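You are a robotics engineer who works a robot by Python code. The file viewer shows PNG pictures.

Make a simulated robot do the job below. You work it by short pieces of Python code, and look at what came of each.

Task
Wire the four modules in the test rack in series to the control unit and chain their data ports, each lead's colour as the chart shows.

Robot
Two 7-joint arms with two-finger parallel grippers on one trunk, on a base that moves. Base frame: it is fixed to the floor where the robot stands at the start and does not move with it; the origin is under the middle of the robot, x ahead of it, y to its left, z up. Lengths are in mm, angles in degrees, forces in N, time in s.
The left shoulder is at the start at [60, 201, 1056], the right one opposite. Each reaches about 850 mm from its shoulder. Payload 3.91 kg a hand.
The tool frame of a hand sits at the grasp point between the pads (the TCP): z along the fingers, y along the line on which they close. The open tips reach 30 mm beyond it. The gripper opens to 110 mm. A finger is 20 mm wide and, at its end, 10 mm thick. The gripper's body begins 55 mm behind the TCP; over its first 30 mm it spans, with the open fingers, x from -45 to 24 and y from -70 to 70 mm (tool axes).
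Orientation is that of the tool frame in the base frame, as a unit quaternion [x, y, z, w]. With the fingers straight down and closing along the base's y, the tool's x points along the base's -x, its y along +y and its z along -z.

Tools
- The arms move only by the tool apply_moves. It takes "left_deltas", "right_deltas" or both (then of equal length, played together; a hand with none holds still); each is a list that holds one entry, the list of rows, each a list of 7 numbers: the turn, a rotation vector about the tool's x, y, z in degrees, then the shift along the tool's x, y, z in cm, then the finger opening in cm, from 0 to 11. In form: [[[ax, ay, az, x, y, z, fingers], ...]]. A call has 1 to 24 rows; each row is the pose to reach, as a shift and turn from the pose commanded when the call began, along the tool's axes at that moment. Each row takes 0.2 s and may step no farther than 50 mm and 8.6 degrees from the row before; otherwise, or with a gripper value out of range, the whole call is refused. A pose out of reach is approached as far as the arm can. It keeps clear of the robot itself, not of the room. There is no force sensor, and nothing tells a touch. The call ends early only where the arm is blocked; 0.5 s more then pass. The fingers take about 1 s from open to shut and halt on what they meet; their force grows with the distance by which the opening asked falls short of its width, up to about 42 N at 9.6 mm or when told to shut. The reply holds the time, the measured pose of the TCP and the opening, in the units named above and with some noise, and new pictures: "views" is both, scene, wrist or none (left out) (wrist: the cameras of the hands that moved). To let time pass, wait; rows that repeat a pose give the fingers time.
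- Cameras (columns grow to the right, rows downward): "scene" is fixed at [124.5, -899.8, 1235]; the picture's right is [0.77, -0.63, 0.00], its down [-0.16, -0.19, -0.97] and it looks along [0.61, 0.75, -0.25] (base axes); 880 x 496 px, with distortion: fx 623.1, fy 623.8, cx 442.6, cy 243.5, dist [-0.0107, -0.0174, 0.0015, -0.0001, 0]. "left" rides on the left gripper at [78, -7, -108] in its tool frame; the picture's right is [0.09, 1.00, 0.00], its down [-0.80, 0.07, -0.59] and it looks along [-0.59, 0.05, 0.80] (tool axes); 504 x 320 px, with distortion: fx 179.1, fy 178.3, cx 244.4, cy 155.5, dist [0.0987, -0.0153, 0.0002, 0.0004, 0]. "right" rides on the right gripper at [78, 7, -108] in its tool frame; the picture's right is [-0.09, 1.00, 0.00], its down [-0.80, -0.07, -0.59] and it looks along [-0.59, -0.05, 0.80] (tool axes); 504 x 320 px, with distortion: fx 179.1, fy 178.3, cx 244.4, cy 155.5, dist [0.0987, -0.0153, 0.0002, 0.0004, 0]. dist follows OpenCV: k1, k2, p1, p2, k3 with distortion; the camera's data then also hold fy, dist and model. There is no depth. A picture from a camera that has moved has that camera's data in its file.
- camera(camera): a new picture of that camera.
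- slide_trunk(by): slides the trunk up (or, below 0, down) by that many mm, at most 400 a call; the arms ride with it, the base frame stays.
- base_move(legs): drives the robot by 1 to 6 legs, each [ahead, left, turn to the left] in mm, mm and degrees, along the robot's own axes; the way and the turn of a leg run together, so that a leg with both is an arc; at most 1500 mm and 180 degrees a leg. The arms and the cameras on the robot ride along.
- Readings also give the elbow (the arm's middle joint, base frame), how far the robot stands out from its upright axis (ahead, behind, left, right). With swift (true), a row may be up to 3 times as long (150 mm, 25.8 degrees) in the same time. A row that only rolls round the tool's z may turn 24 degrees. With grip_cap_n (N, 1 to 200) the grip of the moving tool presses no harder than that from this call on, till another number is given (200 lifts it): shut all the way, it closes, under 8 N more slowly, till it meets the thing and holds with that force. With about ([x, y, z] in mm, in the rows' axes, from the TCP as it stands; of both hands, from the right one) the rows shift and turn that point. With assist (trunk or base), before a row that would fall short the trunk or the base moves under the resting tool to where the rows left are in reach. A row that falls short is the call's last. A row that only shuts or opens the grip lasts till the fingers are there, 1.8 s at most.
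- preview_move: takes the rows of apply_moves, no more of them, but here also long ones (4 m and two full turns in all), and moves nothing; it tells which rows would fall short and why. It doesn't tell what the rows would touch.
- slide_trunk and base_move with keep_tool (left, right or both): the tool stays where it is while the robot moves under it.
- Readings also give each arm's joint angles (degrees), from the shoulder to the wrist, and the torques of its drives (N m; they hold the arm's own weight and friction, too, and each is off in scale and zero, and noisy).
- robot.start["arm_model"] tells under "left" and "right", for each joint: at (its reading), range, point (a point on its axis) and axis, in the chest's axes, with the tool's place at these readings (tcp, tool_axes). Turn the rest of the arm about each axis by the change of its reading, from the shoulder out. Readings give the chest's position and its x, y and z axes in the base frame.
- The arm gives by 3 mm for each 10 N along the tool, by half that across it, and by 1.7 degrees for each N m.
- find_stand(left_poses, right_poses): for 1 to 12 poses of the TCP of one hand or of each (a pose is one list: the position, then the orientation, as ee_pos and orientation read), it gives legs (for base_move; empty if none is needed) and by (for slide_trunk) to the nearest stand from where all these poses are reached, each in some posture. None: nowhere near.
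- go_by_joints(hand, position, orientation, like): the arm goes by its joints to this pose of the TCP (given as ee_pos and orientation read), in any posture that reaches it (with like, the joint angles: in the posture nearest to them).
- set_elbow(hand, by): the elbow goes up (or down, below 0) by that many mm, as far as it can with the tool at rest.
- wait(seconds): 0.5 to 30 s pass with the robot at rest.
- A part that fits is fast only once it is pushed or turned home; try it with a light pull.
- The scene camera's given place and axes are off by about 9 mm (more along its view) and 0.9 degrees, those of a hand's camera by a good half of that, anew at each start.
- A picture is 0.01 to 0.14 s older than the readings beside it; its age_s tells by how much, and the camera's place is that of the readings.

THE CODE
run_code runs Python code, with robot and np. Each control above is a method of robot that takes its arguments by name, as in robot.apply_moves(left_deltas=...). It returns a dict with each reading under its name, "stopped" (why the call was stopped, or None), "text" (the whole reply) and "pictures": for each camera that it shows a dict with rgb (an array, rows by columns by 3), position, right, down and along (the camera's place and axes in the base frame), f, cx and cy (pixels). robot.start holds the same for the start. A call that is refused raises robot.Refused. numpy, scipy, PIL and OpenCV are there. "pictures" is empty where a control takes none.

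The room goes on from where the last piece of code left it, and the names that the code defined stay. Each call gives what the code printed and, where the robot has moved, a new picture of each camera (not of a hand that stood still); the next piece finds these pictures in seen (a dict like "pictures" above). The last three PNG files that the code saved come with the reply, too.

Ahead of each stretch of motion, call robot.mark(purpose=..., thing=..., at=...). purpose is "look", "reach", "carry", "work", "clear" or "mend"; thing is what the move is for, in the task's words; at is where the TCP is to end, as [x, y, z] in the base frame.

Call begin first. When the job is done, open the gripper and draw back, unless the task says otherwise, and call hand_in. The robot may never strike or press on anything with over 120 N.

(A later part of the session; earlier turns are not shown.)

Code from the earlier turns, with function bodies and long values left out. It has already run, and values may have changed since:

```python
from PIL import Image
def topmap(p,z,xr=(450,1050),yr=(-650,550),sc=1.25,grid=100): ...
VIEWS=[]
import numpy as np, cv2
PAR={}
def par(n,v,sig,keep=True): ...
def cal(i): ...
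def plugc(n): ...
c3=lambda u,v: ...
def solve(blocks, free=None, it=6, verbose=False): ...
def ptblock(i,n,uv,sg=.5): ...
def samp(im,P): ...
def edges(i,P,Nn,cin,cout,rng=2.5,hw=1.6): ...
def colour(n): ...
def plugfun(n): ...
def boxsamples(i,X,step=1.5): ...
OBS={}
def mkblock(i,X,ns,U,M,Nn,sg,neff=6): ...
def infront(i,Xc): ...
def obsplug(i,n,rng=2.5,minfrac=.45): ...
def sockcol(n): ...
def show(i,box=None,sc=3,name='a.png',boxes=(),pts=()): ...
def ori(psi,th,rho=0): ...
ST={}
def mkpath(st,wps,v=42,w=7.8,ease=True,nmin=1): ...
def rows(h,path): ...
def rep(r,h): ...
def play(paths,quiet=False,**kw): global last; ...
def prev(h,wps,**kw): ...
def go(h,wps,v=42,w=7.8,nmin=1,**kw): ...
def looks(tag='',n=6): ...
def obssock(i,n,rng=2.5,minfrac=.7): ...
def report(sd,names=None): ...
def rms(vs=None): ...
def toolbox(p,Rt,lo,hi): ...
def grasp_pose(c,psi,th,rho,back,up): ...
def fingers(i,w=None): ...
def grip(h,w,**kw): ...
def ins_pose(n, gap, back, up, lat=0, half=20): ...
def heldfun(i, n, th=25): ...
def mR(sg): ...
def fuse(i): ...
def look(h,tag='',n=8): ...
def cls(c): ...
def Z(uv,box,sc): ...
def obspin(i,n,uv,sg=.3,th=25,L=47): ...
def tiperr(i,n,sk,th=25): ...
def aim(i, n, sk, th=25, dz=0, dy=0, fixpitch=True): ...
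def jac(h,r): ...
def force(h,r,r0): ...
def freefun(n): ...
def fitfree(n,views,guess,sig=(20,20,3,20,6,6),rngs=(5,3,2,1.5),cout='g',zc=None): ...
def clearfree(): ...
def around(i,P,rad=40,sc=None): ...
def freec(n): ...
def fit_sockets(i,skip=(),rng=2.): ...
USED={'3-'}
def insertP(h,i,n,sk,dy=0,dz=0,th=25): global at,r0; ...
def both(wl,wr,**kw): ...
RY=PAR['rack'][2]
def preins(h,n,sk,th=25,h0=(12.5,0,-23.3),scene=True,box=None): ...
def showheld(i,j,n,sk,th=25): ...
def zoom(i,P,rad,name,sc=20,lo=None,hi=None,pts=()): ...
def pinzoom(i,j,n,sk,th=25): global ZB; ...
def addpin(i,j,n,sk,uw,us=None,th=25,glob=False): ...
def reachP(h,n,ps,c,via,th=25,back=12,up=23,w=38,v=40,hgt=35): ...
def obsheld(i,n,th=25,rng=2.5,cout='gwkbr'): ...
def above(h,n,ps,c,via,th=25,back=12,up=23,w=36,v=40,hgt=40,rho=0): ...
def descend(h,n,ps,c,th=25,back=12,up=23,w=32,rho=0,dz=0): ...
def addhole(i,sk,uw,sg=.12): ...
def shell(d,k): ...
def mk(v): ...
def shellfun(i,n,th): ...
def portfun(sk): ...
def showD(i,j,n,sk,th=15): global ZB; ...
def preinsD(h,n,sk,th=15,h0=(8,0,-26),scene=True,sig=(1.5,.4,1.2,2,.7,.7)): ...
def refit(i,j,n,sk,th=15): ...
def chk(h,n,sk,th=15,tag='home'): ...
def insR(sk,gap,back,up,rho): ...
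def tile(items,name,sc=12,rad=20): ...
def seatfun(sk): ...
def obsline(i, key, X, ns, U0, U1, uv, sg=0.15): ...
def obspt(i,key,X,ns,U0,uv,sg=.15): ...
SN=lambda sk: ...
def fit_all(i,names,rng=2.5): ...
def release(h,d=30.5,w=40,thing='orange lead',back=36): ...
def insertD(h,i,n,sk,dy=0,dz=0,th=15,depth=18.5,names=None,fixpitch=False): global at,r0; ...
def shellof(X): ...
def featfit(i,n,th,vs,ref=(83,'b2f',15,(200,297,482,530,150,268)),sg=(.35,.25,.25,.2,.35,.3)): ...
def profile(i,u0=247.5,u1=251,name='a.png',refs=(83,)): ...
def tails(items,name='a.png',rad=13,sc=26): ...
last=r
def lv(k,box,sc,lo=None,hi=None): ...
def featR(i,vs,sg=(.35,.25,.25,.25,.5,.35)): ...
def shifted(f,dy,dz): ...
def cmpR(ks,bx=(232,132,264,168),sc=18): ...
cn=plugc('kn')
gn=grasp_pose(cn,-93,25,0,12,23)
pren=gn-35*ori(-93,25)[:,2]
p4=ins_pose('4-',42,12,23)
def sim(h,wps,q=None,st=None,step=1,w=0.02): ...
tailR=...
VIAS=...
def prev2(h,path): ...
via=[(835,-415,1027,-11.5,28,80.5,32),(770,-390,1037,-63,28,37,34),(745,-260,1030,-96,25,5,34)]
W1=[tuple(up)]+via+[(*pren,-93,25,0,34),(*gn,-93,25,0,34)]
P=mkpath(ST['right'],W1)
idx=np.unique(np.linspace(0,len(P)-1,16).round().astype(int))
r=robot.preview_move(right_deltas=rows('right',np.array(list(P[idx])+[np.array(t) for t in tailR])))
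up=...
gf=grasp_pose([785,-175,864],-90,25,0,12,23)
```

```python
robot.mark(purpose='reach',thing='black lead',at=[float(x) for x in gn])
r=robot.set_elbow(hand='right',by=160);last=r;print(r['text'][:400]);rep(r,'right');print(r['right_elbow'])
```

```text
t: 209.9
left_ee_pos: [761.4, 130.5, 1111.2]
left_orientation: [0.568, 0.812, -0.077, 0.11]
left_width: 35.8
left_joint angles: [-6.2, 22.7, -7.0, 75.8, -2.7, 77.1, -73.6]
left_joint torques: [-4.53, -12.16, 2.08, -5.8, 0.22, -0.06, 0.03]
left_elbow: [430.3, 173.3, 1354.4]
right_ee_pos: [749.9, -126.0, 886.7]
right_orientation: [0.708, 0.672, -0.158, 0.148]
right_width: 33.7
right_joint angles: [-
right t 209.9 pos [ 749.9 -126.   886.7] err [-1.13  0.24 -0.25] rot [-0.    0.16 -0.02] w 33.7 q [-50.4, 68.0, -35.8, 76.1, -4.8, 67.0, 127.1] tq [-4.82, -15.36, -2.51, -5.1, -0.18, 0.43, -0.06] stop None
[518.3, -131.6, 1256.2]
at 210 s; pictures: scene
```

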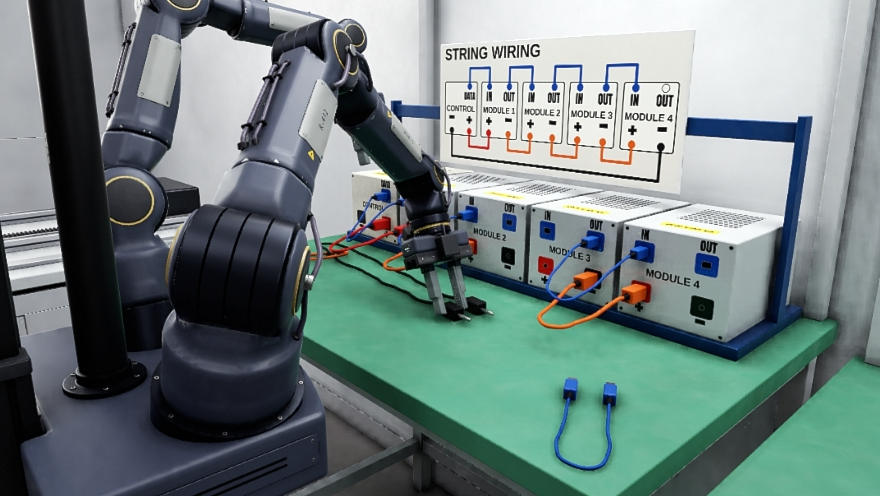

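```python
ik_=look('right','pre-grasp kn');
grip('right',0)
ikn=look('right','grasp kn',10);jkn=looks(n=10);VIEWS[jkn]['hand']=ikn
hold=[(715,-137,912,-84,25,0,0),(630,-185,935,-45,25,0,0)]
sim('right',hold,step=3)
robot.mark(purpose='carry',thing='black lead',at=[630.,-185.,935.])
go('right',hold,v=36)
j=looks(n=10);print(ikn,jkn,j,last['right_elbow'])
show(j,(380,250,560,360),7,'b.png')
il=look('left','watch',8);show(il,None,2.6,'a.png')
```

```text
right t 210.7 pos [ 750.9 -126.6  888.1] err [-0.13 -0.36  1.15] rot [0.02 0.18 0.06] w 20.6 q [-50.5, 68.1, -35.9, 76.0, -4.7, 67.2, 127.0] tq [-4.15, -15.14, -2.01, -4.28, -0.16, 0.42, -0.03] stop None
0 [ 735. -131.  899.  -89.   25.    0.] [-53.  65. -36.  81.  -6.  65. 125.] 0.0 [ 504. -137. 1274.]
3 [ 672. -156.  926.  -69.   25.    0.] [-62.  52. -36. 103. -16.  52. 117.] 0.0 [ 443. -171. 1333.]
6 [ 633. -181.  935.  -48.   25.    0.] [-68.  42. -37. 119. -27.  40. 109.] 0.0 [ 405. -212. 1365.]
7 [ 630. -185.  935.  -45.   25.    0.] [-69.  41. -37. 121. -29.  38. 107.] 0.0 [ 403. -218. 1368.]
right t 212.8 pos [ 629.  -186.6  936.3] err [-1.  -1.6  1.3] rot [-0.06  0.11 -0.22] w 20.6 q [-69.3, 40.1, -37.2, 121.3, -29.6, 38.7, 108.1] tq [-2.73, -8.47, -1.28, -4.03, -0.27, 0.17, -0.05] stop None
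117 118 119 [400.0, -222.0, 1366.5]
at 213 s; pictures: scene, right, b.png, a.png
```

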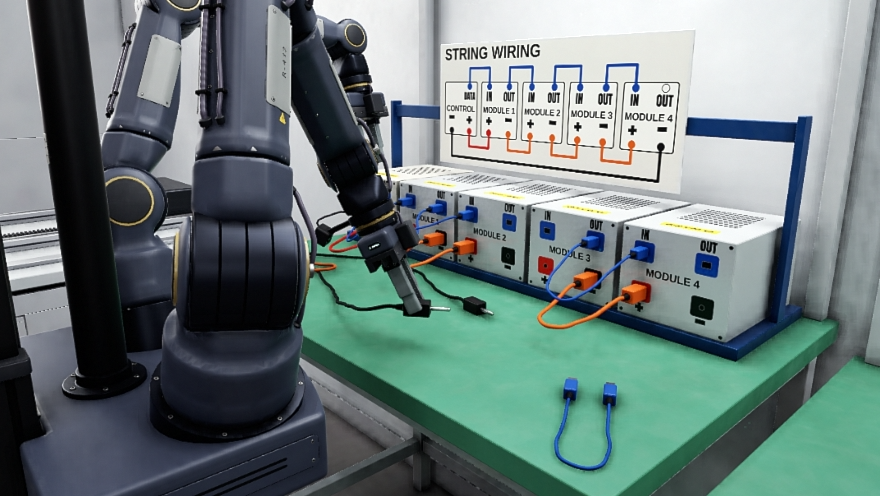

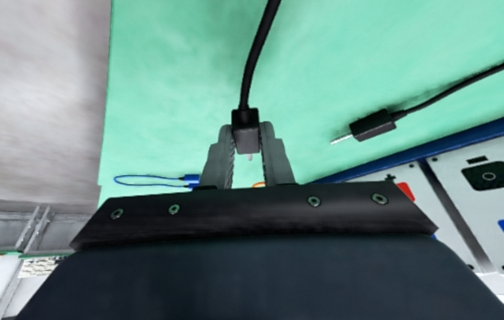

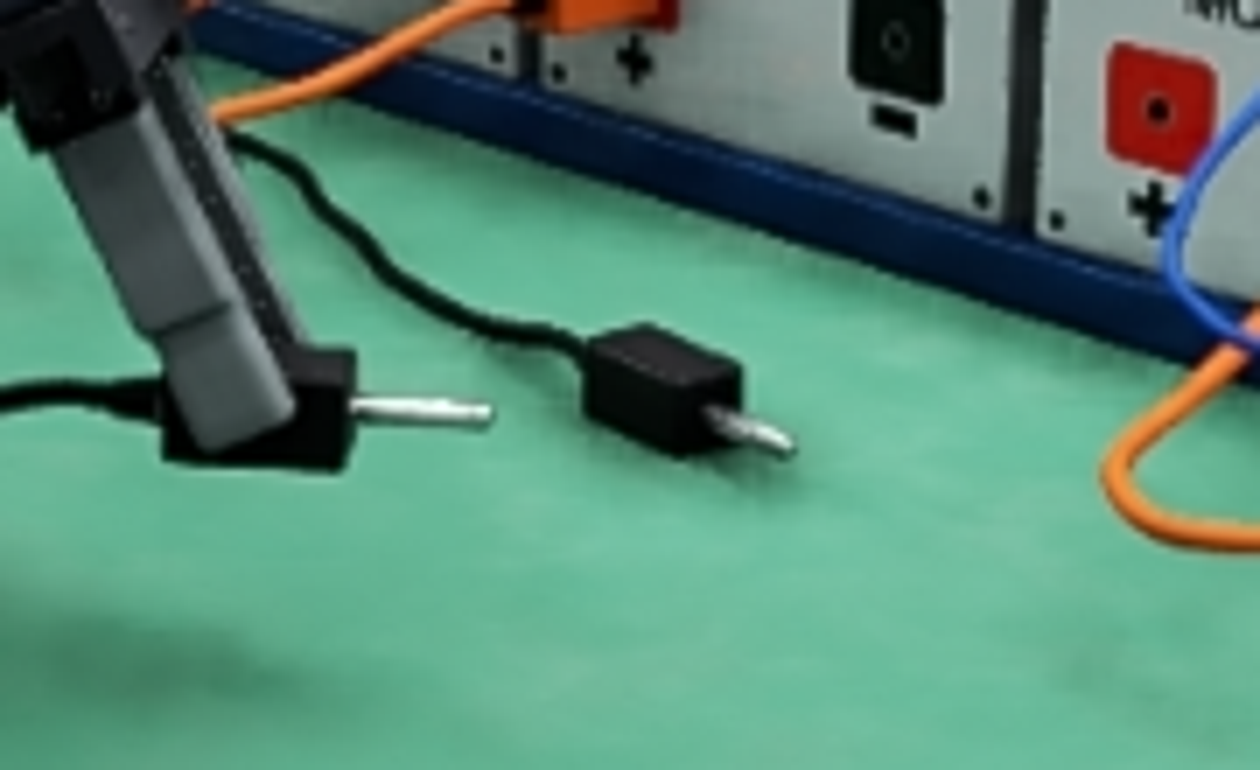

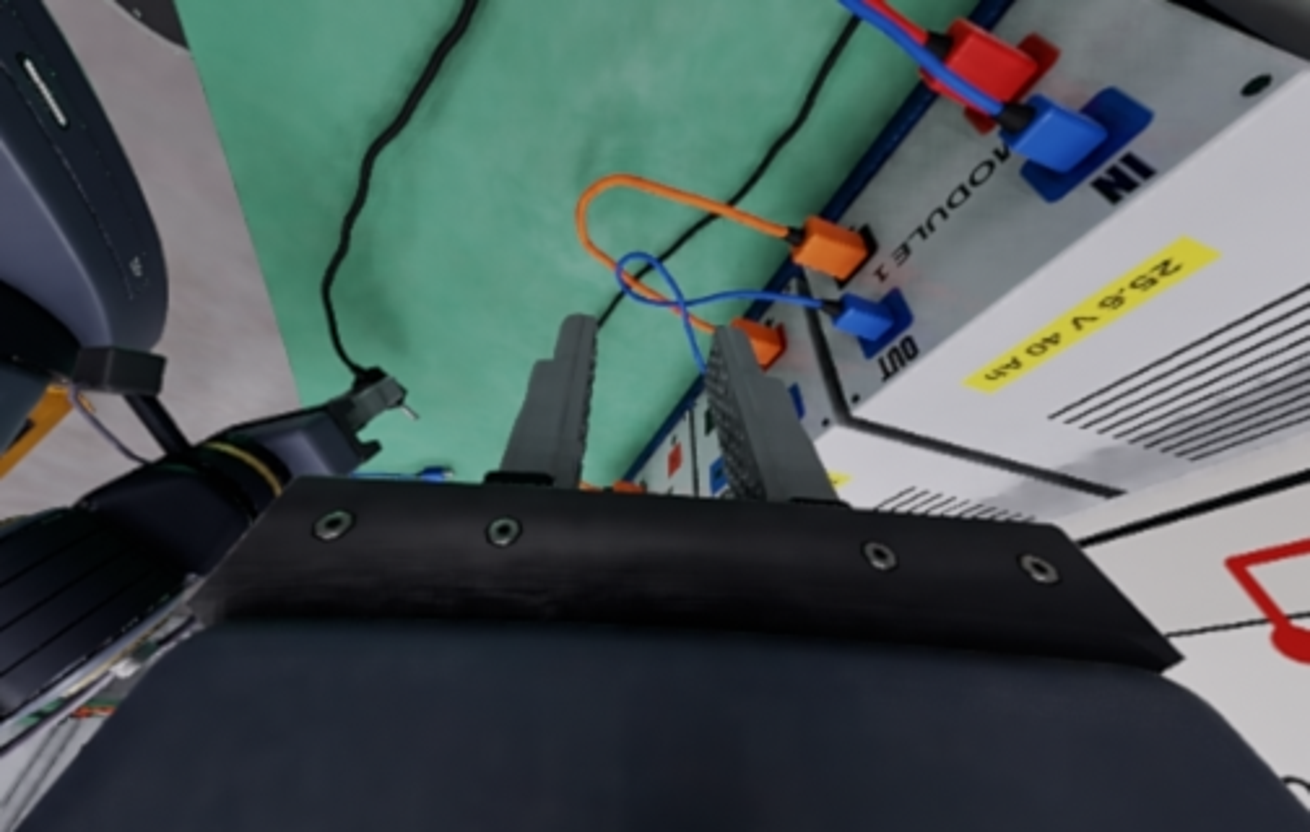

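```python
ir=look('right','hold kn',10);VIEWS[119]['hand']=ir;print(ir,fit_sockets(ir,USED))
par('h_kn',[12.5,0,-24,0,0,0],[1.5,.4,1.2,2,1,.7],keep=False)
for it in range(3):
    obsheld(ir,'kn',25,2,cout='g');obsheld(119,'kn',25,2,cout='g')
    sd=solve([b for k,b in OBS.items() if k[0] in(ir,119)],free=['v%d'%ir,'h_kn'],it=4)
report(sd,['h_kn','v%d'%ir]);rms([ir,119])
Xk=heldfun(ir,'kn',25)[0];tip=Xk(np.array([[47/40,0,0]]))[0]
clearfree();Xf=fitfree('kf',[ir,119],(798,-141,-95),sig=(10,10,1,10,2,2))
tipf=Xf(np.array([[47/40,0,0]]))[0]
show(119,(390,285,500,330),12,'b.png',[Xk,Xf],[tip,tipf]);show(ir,(220,90,420,175),7,'a.png',[Xk,Xf],[tip,tipf])
show(101,(360,185,490,285),9,'c.png')
```

```text
121 []
v121 [-0.39  0.4   0.14  0.    0.    0.  ] [0.46 0.56 0.43 0.06 0.06 0.06]
h_kn [ 12.35   0.4  -25.09  -0.57  -0.01   0.05] [0.42 0.19 0.38 0.97 0.58 0.6 ]
{(121, 'hkn'): 1.9, (119, 'hkn'): 2.2}
kf [ 798.25 -139.58    9.51  -94.75    0.19   -0.71] [0.44 0.17 0.26 1.02 0.87 1.29] [0.6, 1.5]
at 213 s; pictures: b.png, a.png, c.png
```

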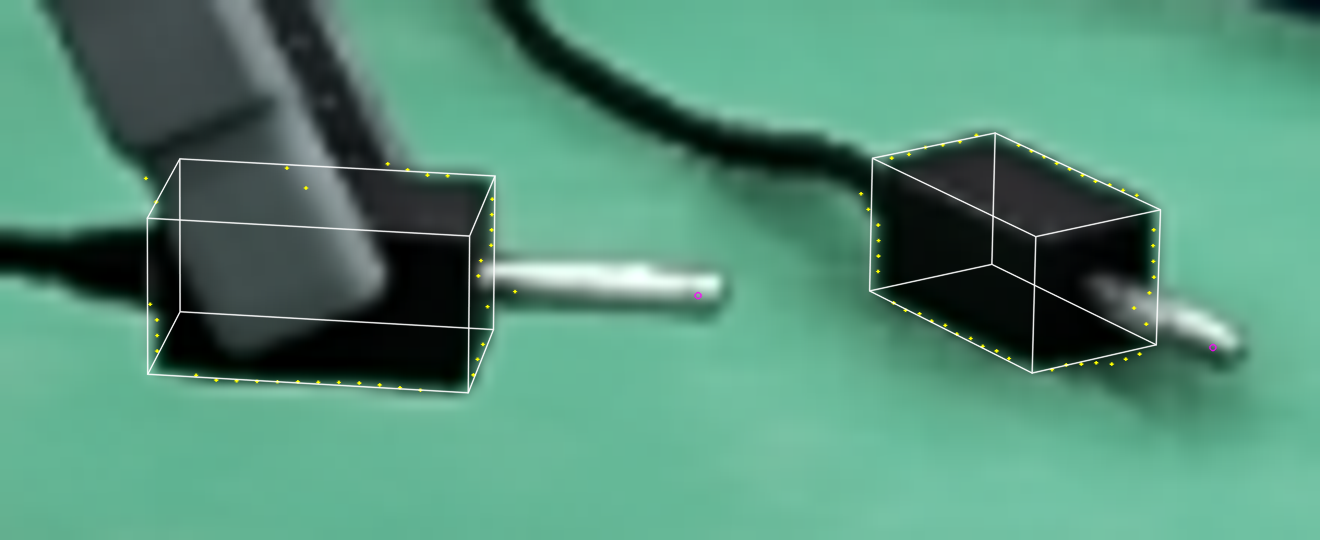

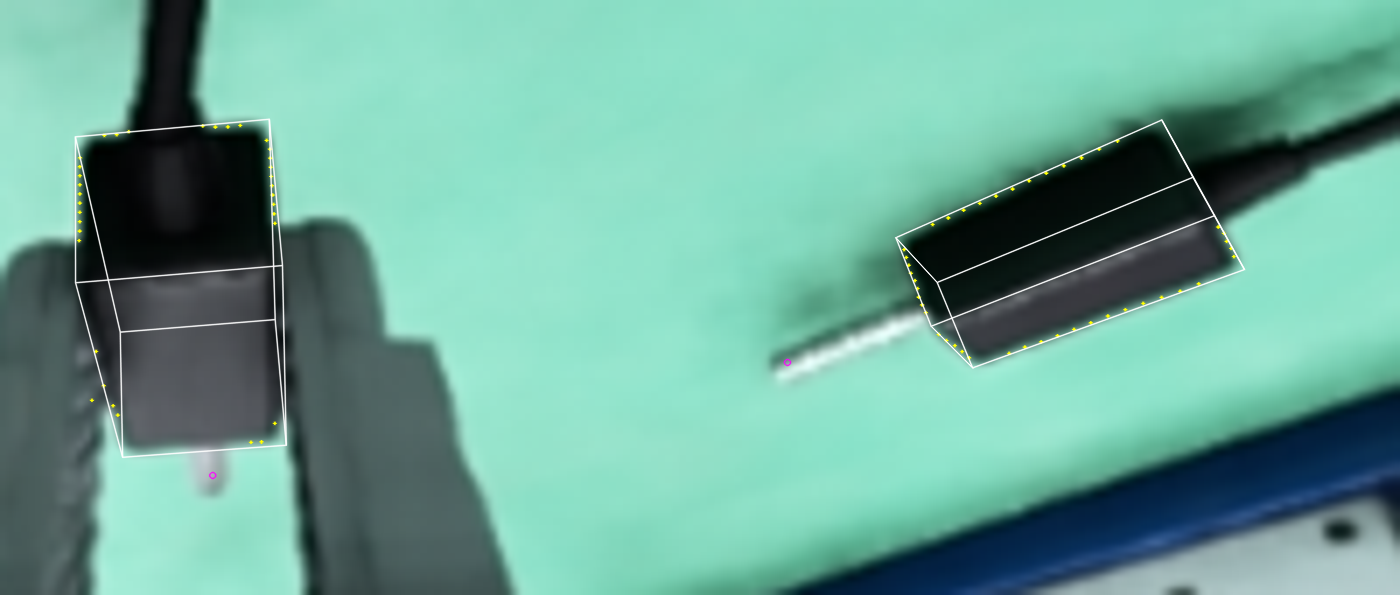

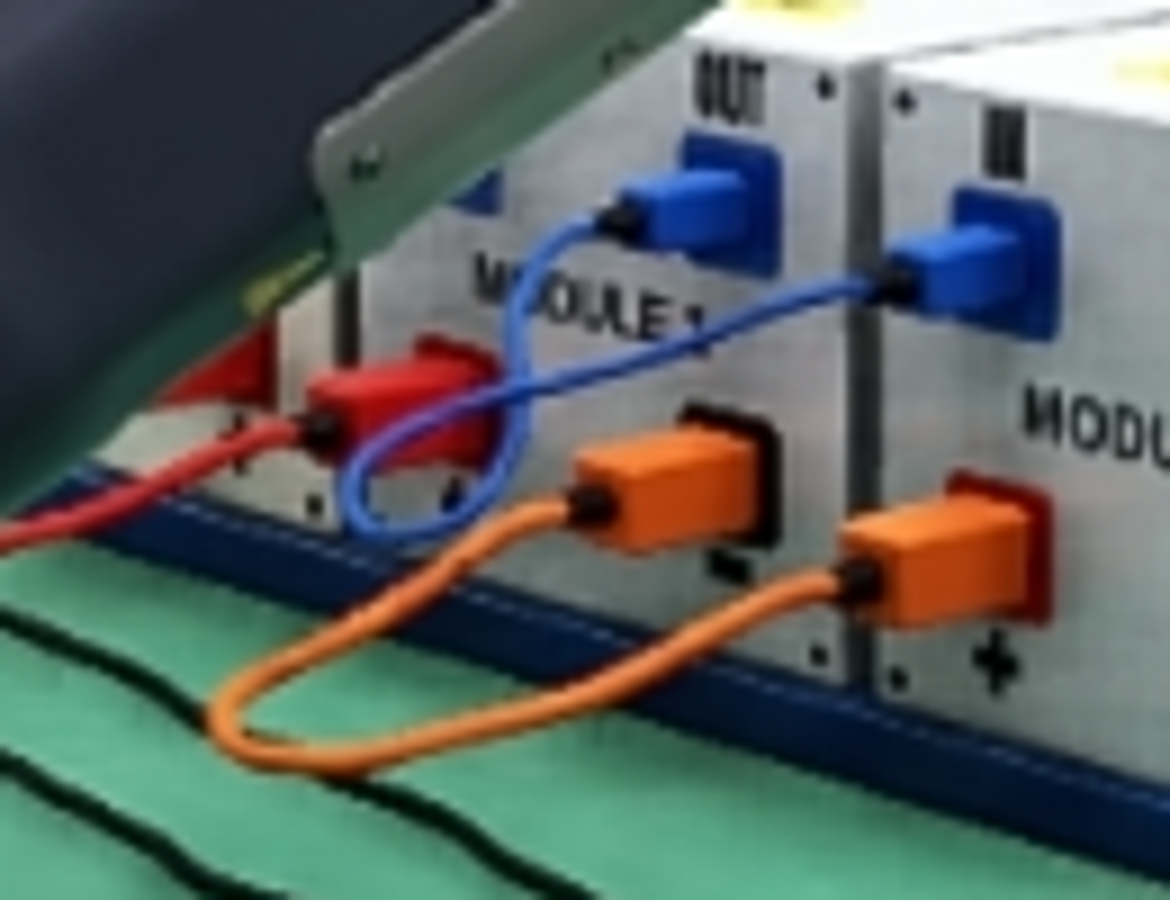

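```python
cf=freec('kf');cf[2]=863.9;psf=-94.5
gf=grasp_pose(cf,psf,25,0,12,23);pref=gf-35*ori(psf,25)[:,2]
viaL=[(792,-65,1045,-90,24,0,35)]
r=prev('left',viaL+[(*pref,psf,25,0,35),(*gf,psf,25,0,35)])
if 'every row' in r['text']:
    i=reachP('left','kf',psf,cf,viaL,w=35)
    j=looks();show(j,(410,270,520,340),10,'b.png',[freefun('kf')[0]]+fingers(i))
```

```text
11 rows: every row is in reach
left t 216.3 pos [ 798.  -127.4  889.6] err [-1.19  0.22  2.7 ] rot [-0.01 -0.03 -0.14] w 35.8 q [-13.3, 57.2, 4.8, 76.3, 1.9, 48.6, -82.8] tq [-5.79, -17.59, 3.02, -4.29, 0.29, -0.16, 0.0] stop None
at 216 s; pictures: scene, left, a.png, b.png
```

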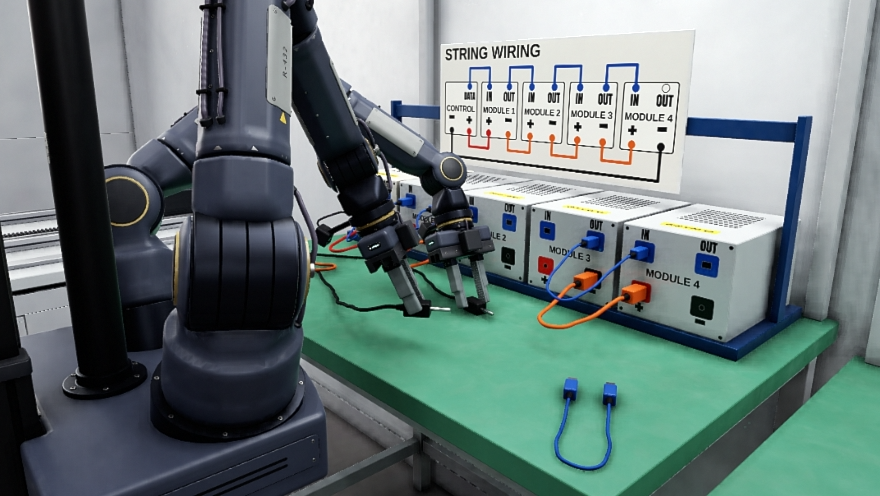

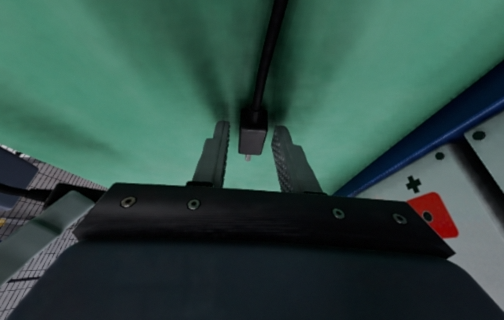

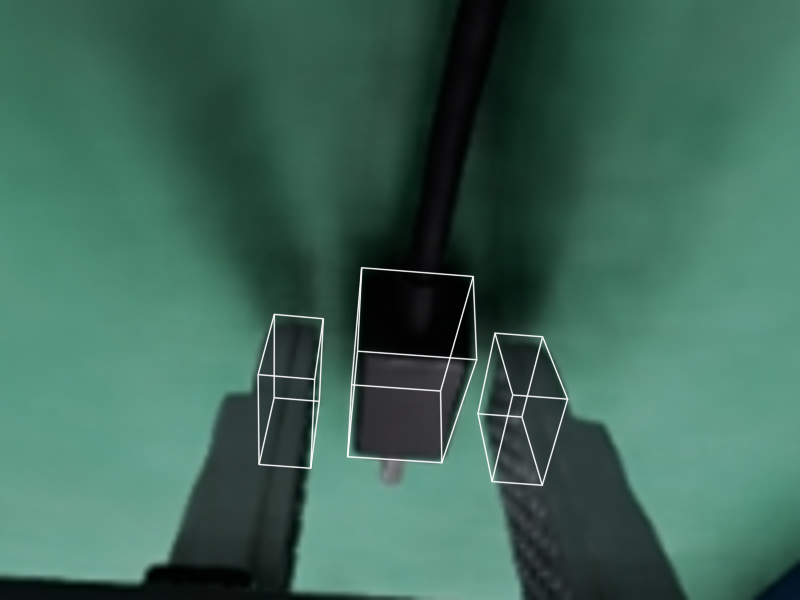

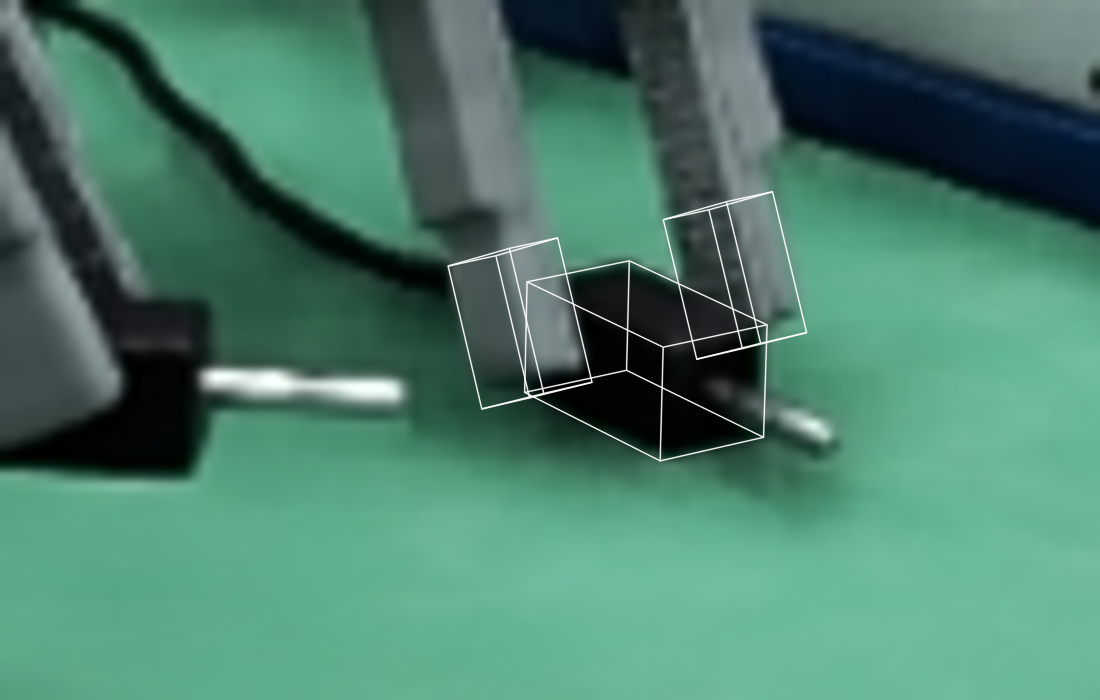

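```python
x=ST['left'].copy();x[2]-=1.5;x[6]=0;play({'left':[x]})
ikf=look('left','grasp kf',10);jkf=looks(n=10);VIEWS[jkf]['hand']=ikf
p4=ins_pose('4-',42,12.3,25)
WL=[(770,-145,912,-95,25,0,0),(690,-135,960,-100,25,0,0),(610,-70,1080,-95,25,0,0),(590,20,1160,-80,25,0,0)]
WR=[(655,-290,985,-48,25,0,0),(720,-400,1010,-48,25,0,0),(800,-455,975,-35,25,0,0),(*p4,RY,25,0,0)]
pl=mkpath(ST['left'],WL,v=34);pr=mkpath(ST['right'],WR,v=36);print(len(pl),len(pr))
nn=max(len(pl),len(pr));pl=np.array(list(pl)+[pl[-1]]*(nn-len(pl)));pr=np.array(list(pr)+[pr[-1]]*(nn-len(pr)))
print(np.round(np.linalg.norm(pl[:,:3]-pr[:,:3],axis=1)))
r=robot.preview_move(left_deltas=rows('left',pl),right_deltas=rows('right',pr));print(r['text'])
if 'every row' in r['text']:
    robot.mark(purpose='carry',thing='black lead',at=[float(x) for x in p4])
    play({'left':pl,'right':pr})
    il=look('left','carry kf',8);show(il,None,2.6,'a.png')
```

```text
left t 217.1 pos [ 799.2 -126.9  886.7] err [0.01 0.72 1.3 ] rot [ 0.08  0.04 -0.16] w 20.9 q [-13.1, 57.4, 4.8, 76.2, 1.9, 48.5, -82.9] tq [-5.82, -17.18, 2.74, -4.84, 0.27, -0.01, 0.01] stop None
14 16
[176. 161. 158. 171. 198. 237. 283. 333. 386. 441. 491. 536. 578. 600. 607. 609.]
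every row is in reach
left t 221.6 pos [ 589.3   20.8 1161. ] err [-0.7  0.8  1. ] rot [-0.11  0.21  0.01] w 20.9 q [-11.9, -4.5, 5.0, 105.1, 4.3, 75.4, -67.7] tq [-1.66, -4.06, 1.97, -6.0, 0.39, -0.22, 0.02] stop None
right t 221.6 pos [ 886.6 -465.6  941.8] err [ 0.72  0.52 -0.58] rot [-0.11 -0.1   0.04] w 20.6 q [14.4, 36.8, -3.1, 80.8, -14.7, 33.3, -11.6] tq [-4.96, -15.11, 1.8, -6.19, -0.04, -0.38, -0.01] stop None
at 222 s; pictures: scene, right, left, a.png
```

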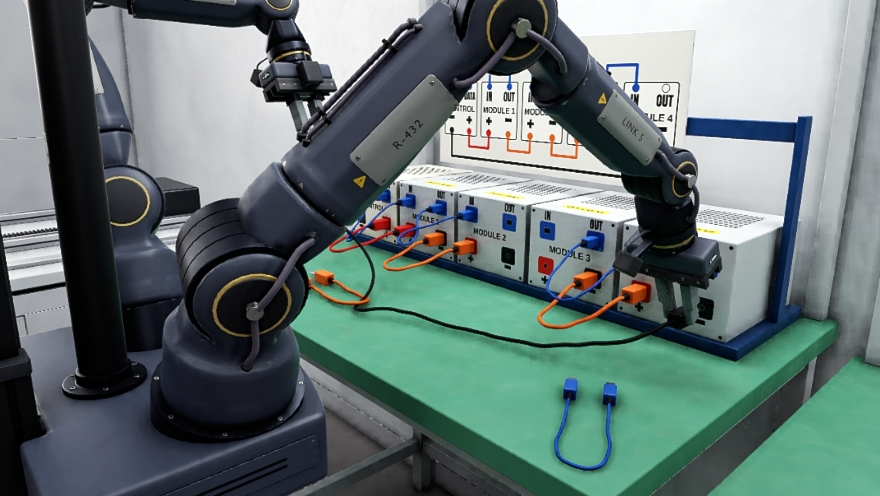

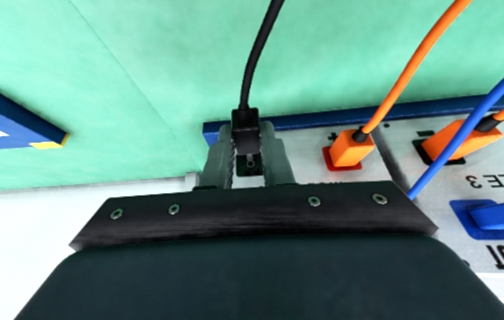

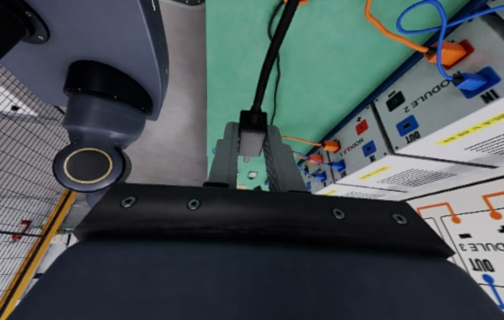

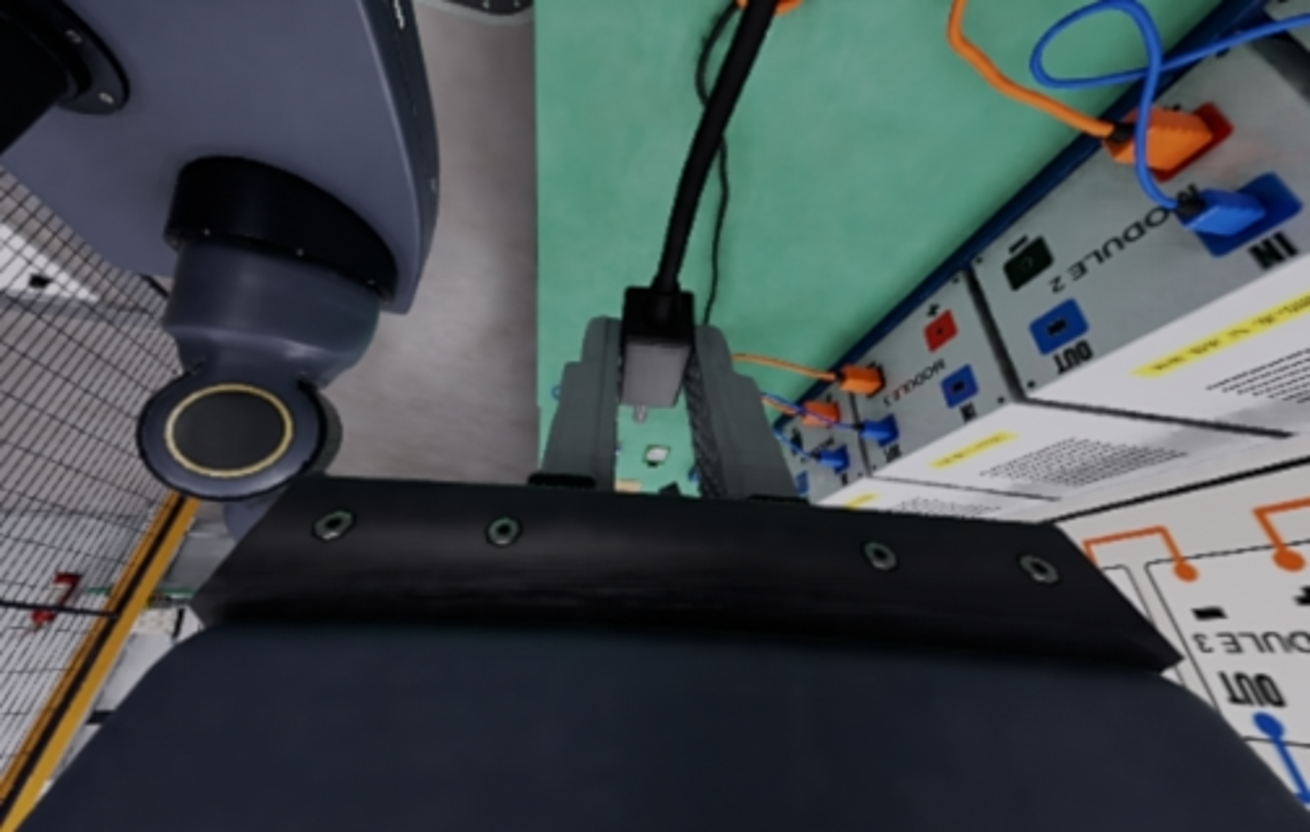

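```python
j=looks(n=16);print(j);show(j,(295,225,405,325),12,'b.png')
show(il,(240,0,330,60),12,'a.png')
Image.fromarray(topmap(cal(j),858,(470,960),(-560,520),1.3)).save('c.png')
```

```text
127
at 222 s; pictures: b.png, a.png, c.png
```

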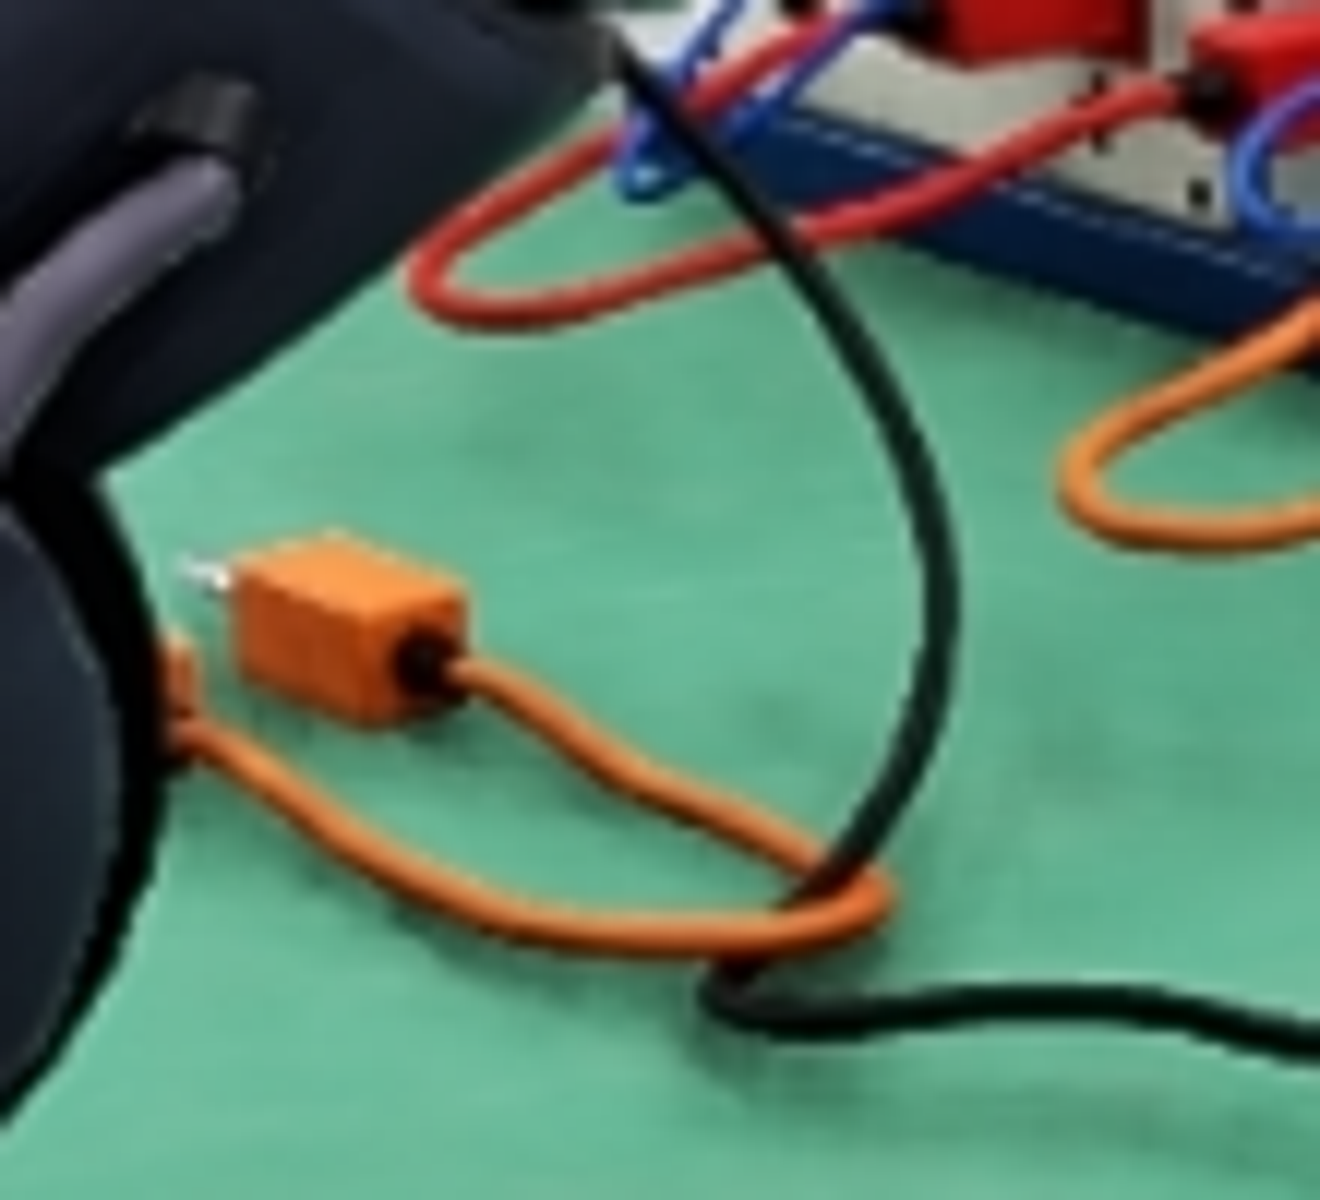

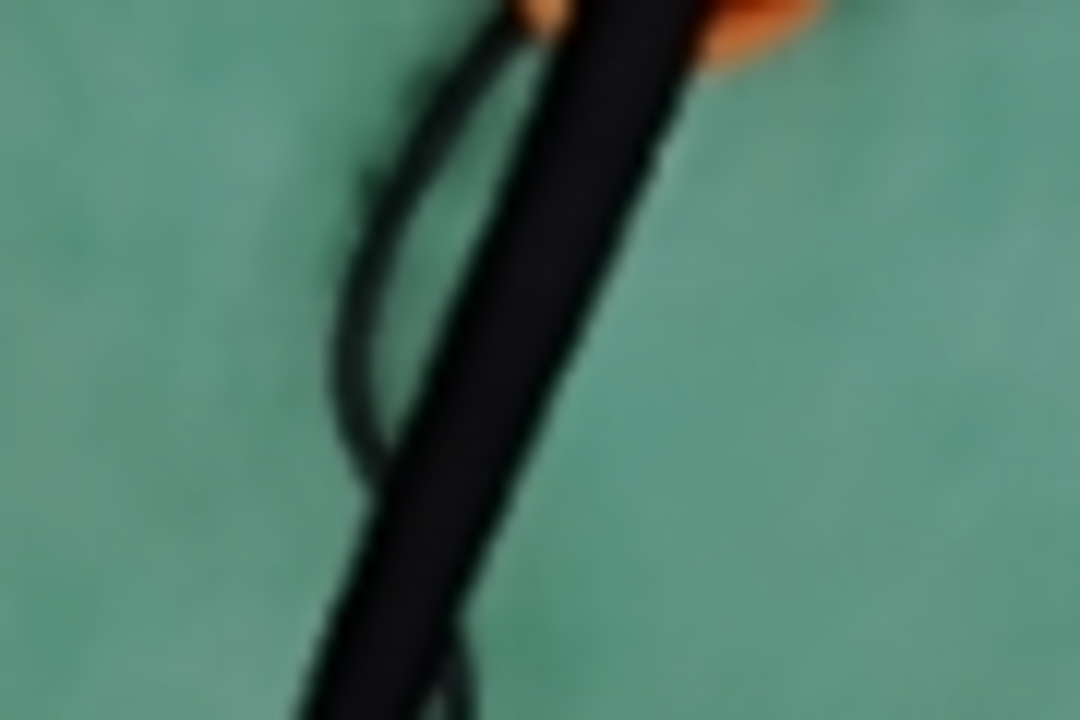

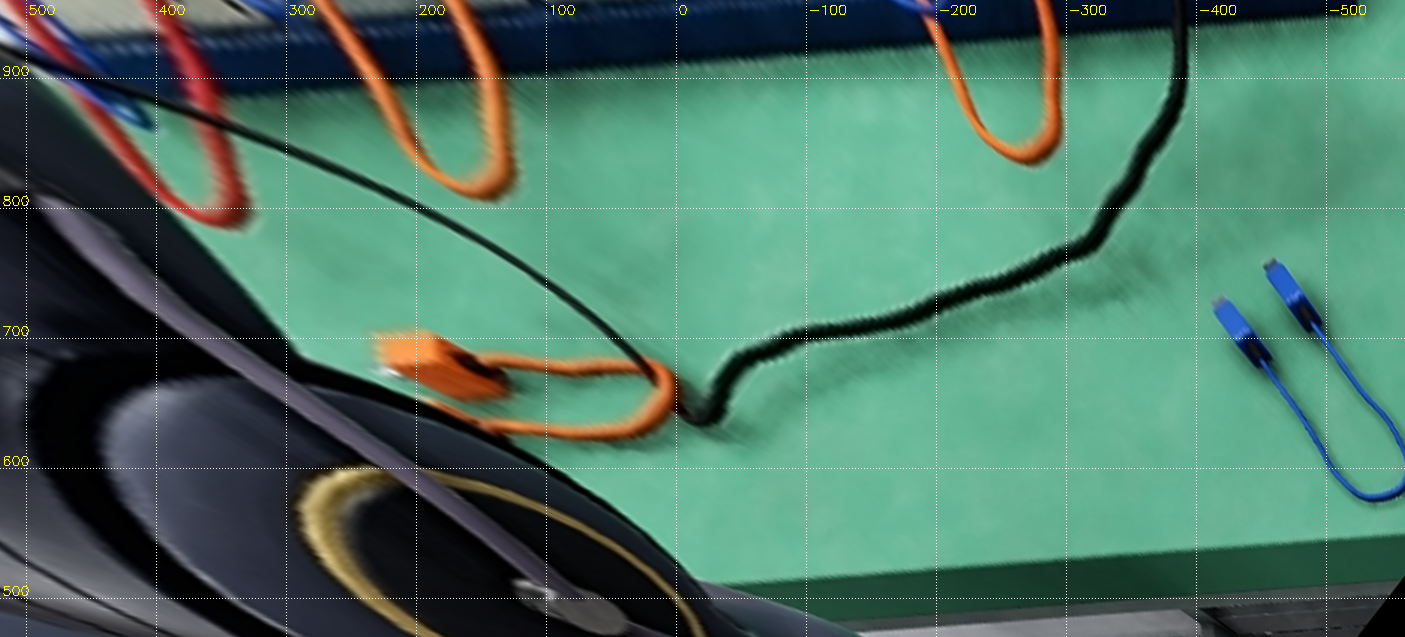

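```python
hk=PAR['h_kn'].copy();n='kn';sk='4-'
i=look('right','pre 4-',12);j=looks(n=12);VIEWS[j]['hand']=i;print(i,j,fit_sockets(i,USED|{sk},3))
for k in list(OBS):
    if k[1]=='hkn': OBS.pop(k)
par('h_kn',list(hk),[.5,.3,.5,1,.6,.7],keep=False)
tiperr(i,n,sk);showheld(i,j,n,sk);pinzoom(i,j,n,sk)
```

```text
128 129 []
tip [-11.28   1.01  -0.53] front [-41.09   0.98  -0.29] yaw 0.06 pitch -0.46
(648, 291, 712, 342) 12.5
  mark [307. 298.]
  mark [306. 420.]
  mark [292. 304.]
  mark [397. 255.]
at 222 s; pictures: a.png, b.png, c.png
```

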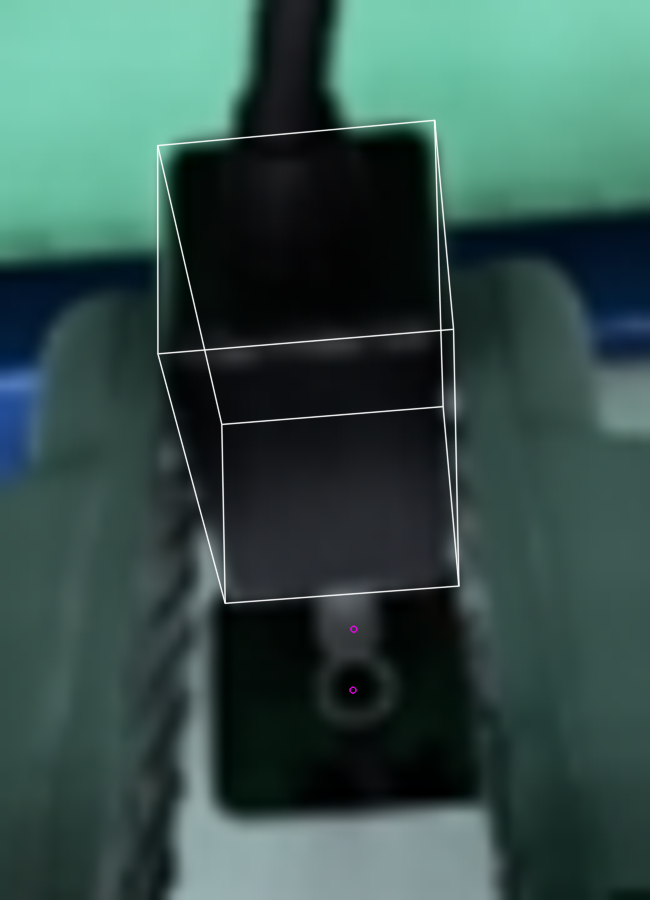

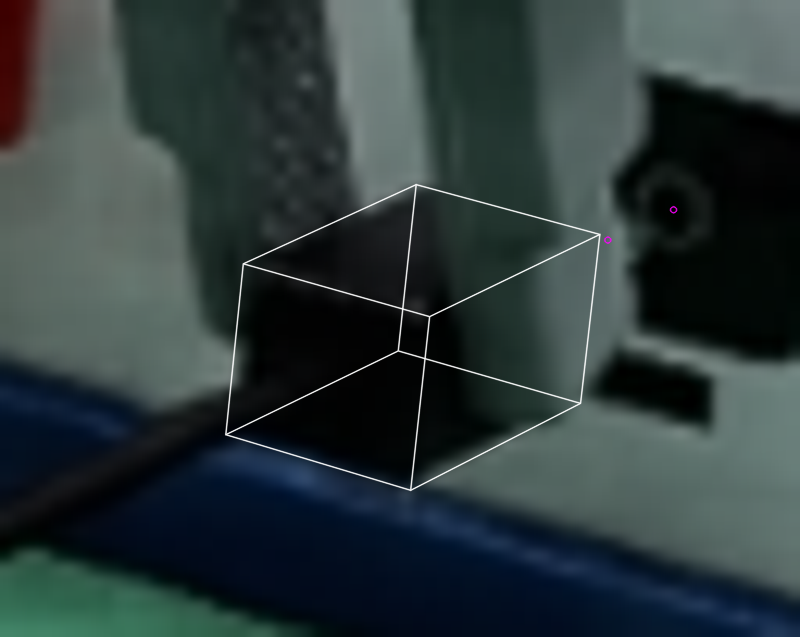

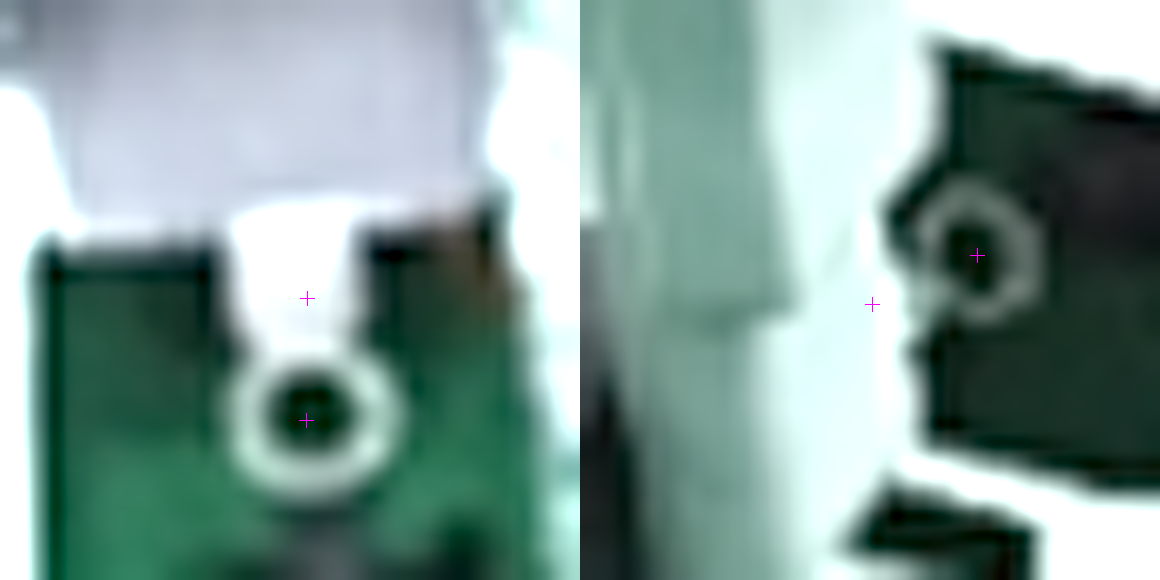

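```python
addhole(i,sk,(312,417));obspin(119,'kn',Z((699,290),(390,285),12),np.array([.8,.3]))
obspin(i,n,Z((298,300),ZB[0],20),np.array([.15,.35]),25)
sd=solve([b for k,b in OBS.items() if k[0] in(i,j,119,121)],free=['v%d'%i,'v121','h_kn'],it=4);report(sd,['h_kn','v%d'%i]);rms([i,119]);
insertP('right',i,n,sk)
```

```text
h_kn [ 12.17   0.27 -24.98  -0.2   -0.42   0.05] [0.43 0.26 0.44 0.61 0.34 0.7 ]
v128 [ 0.07 -0.36  0.12 -0.   -0.   -0.  ] [0.54 0.16 0.3  0.06 0.06 0.06]
{(119, 'fkf'): 1.5, (128, 'hole4-'): 0.1, (119, 'pinkn'): 0.6, (128, 'pinkn'): 0.4}
tip [-11.41   0.16   0.02] front [-41.21   0.35   0.06] yaw -0.35 pitch -0.09
F entry [0.08 0.29 0.97]
right t 224.4 pos [ 929.2 -463.8  943.2] err [-4.96 -0.67  0.93] rot [0.3  1.08 0.15] w 20.6 q [14.1, 43.6, -2.1, 68.4, -13.8, 39.6, -12.4] tq [-7.53, -17.26, 3.7, -10.11, 0.13, -3.46, -0.01] stop None
F home [16.04 -1.39 -0.17]
130 []
{}
tip [30.5   0.21  0.53] front [0.69 0.15 0.76] yaw 0.11 pitch -0.45
at 224 s; pictures: scene, right, a.png
```

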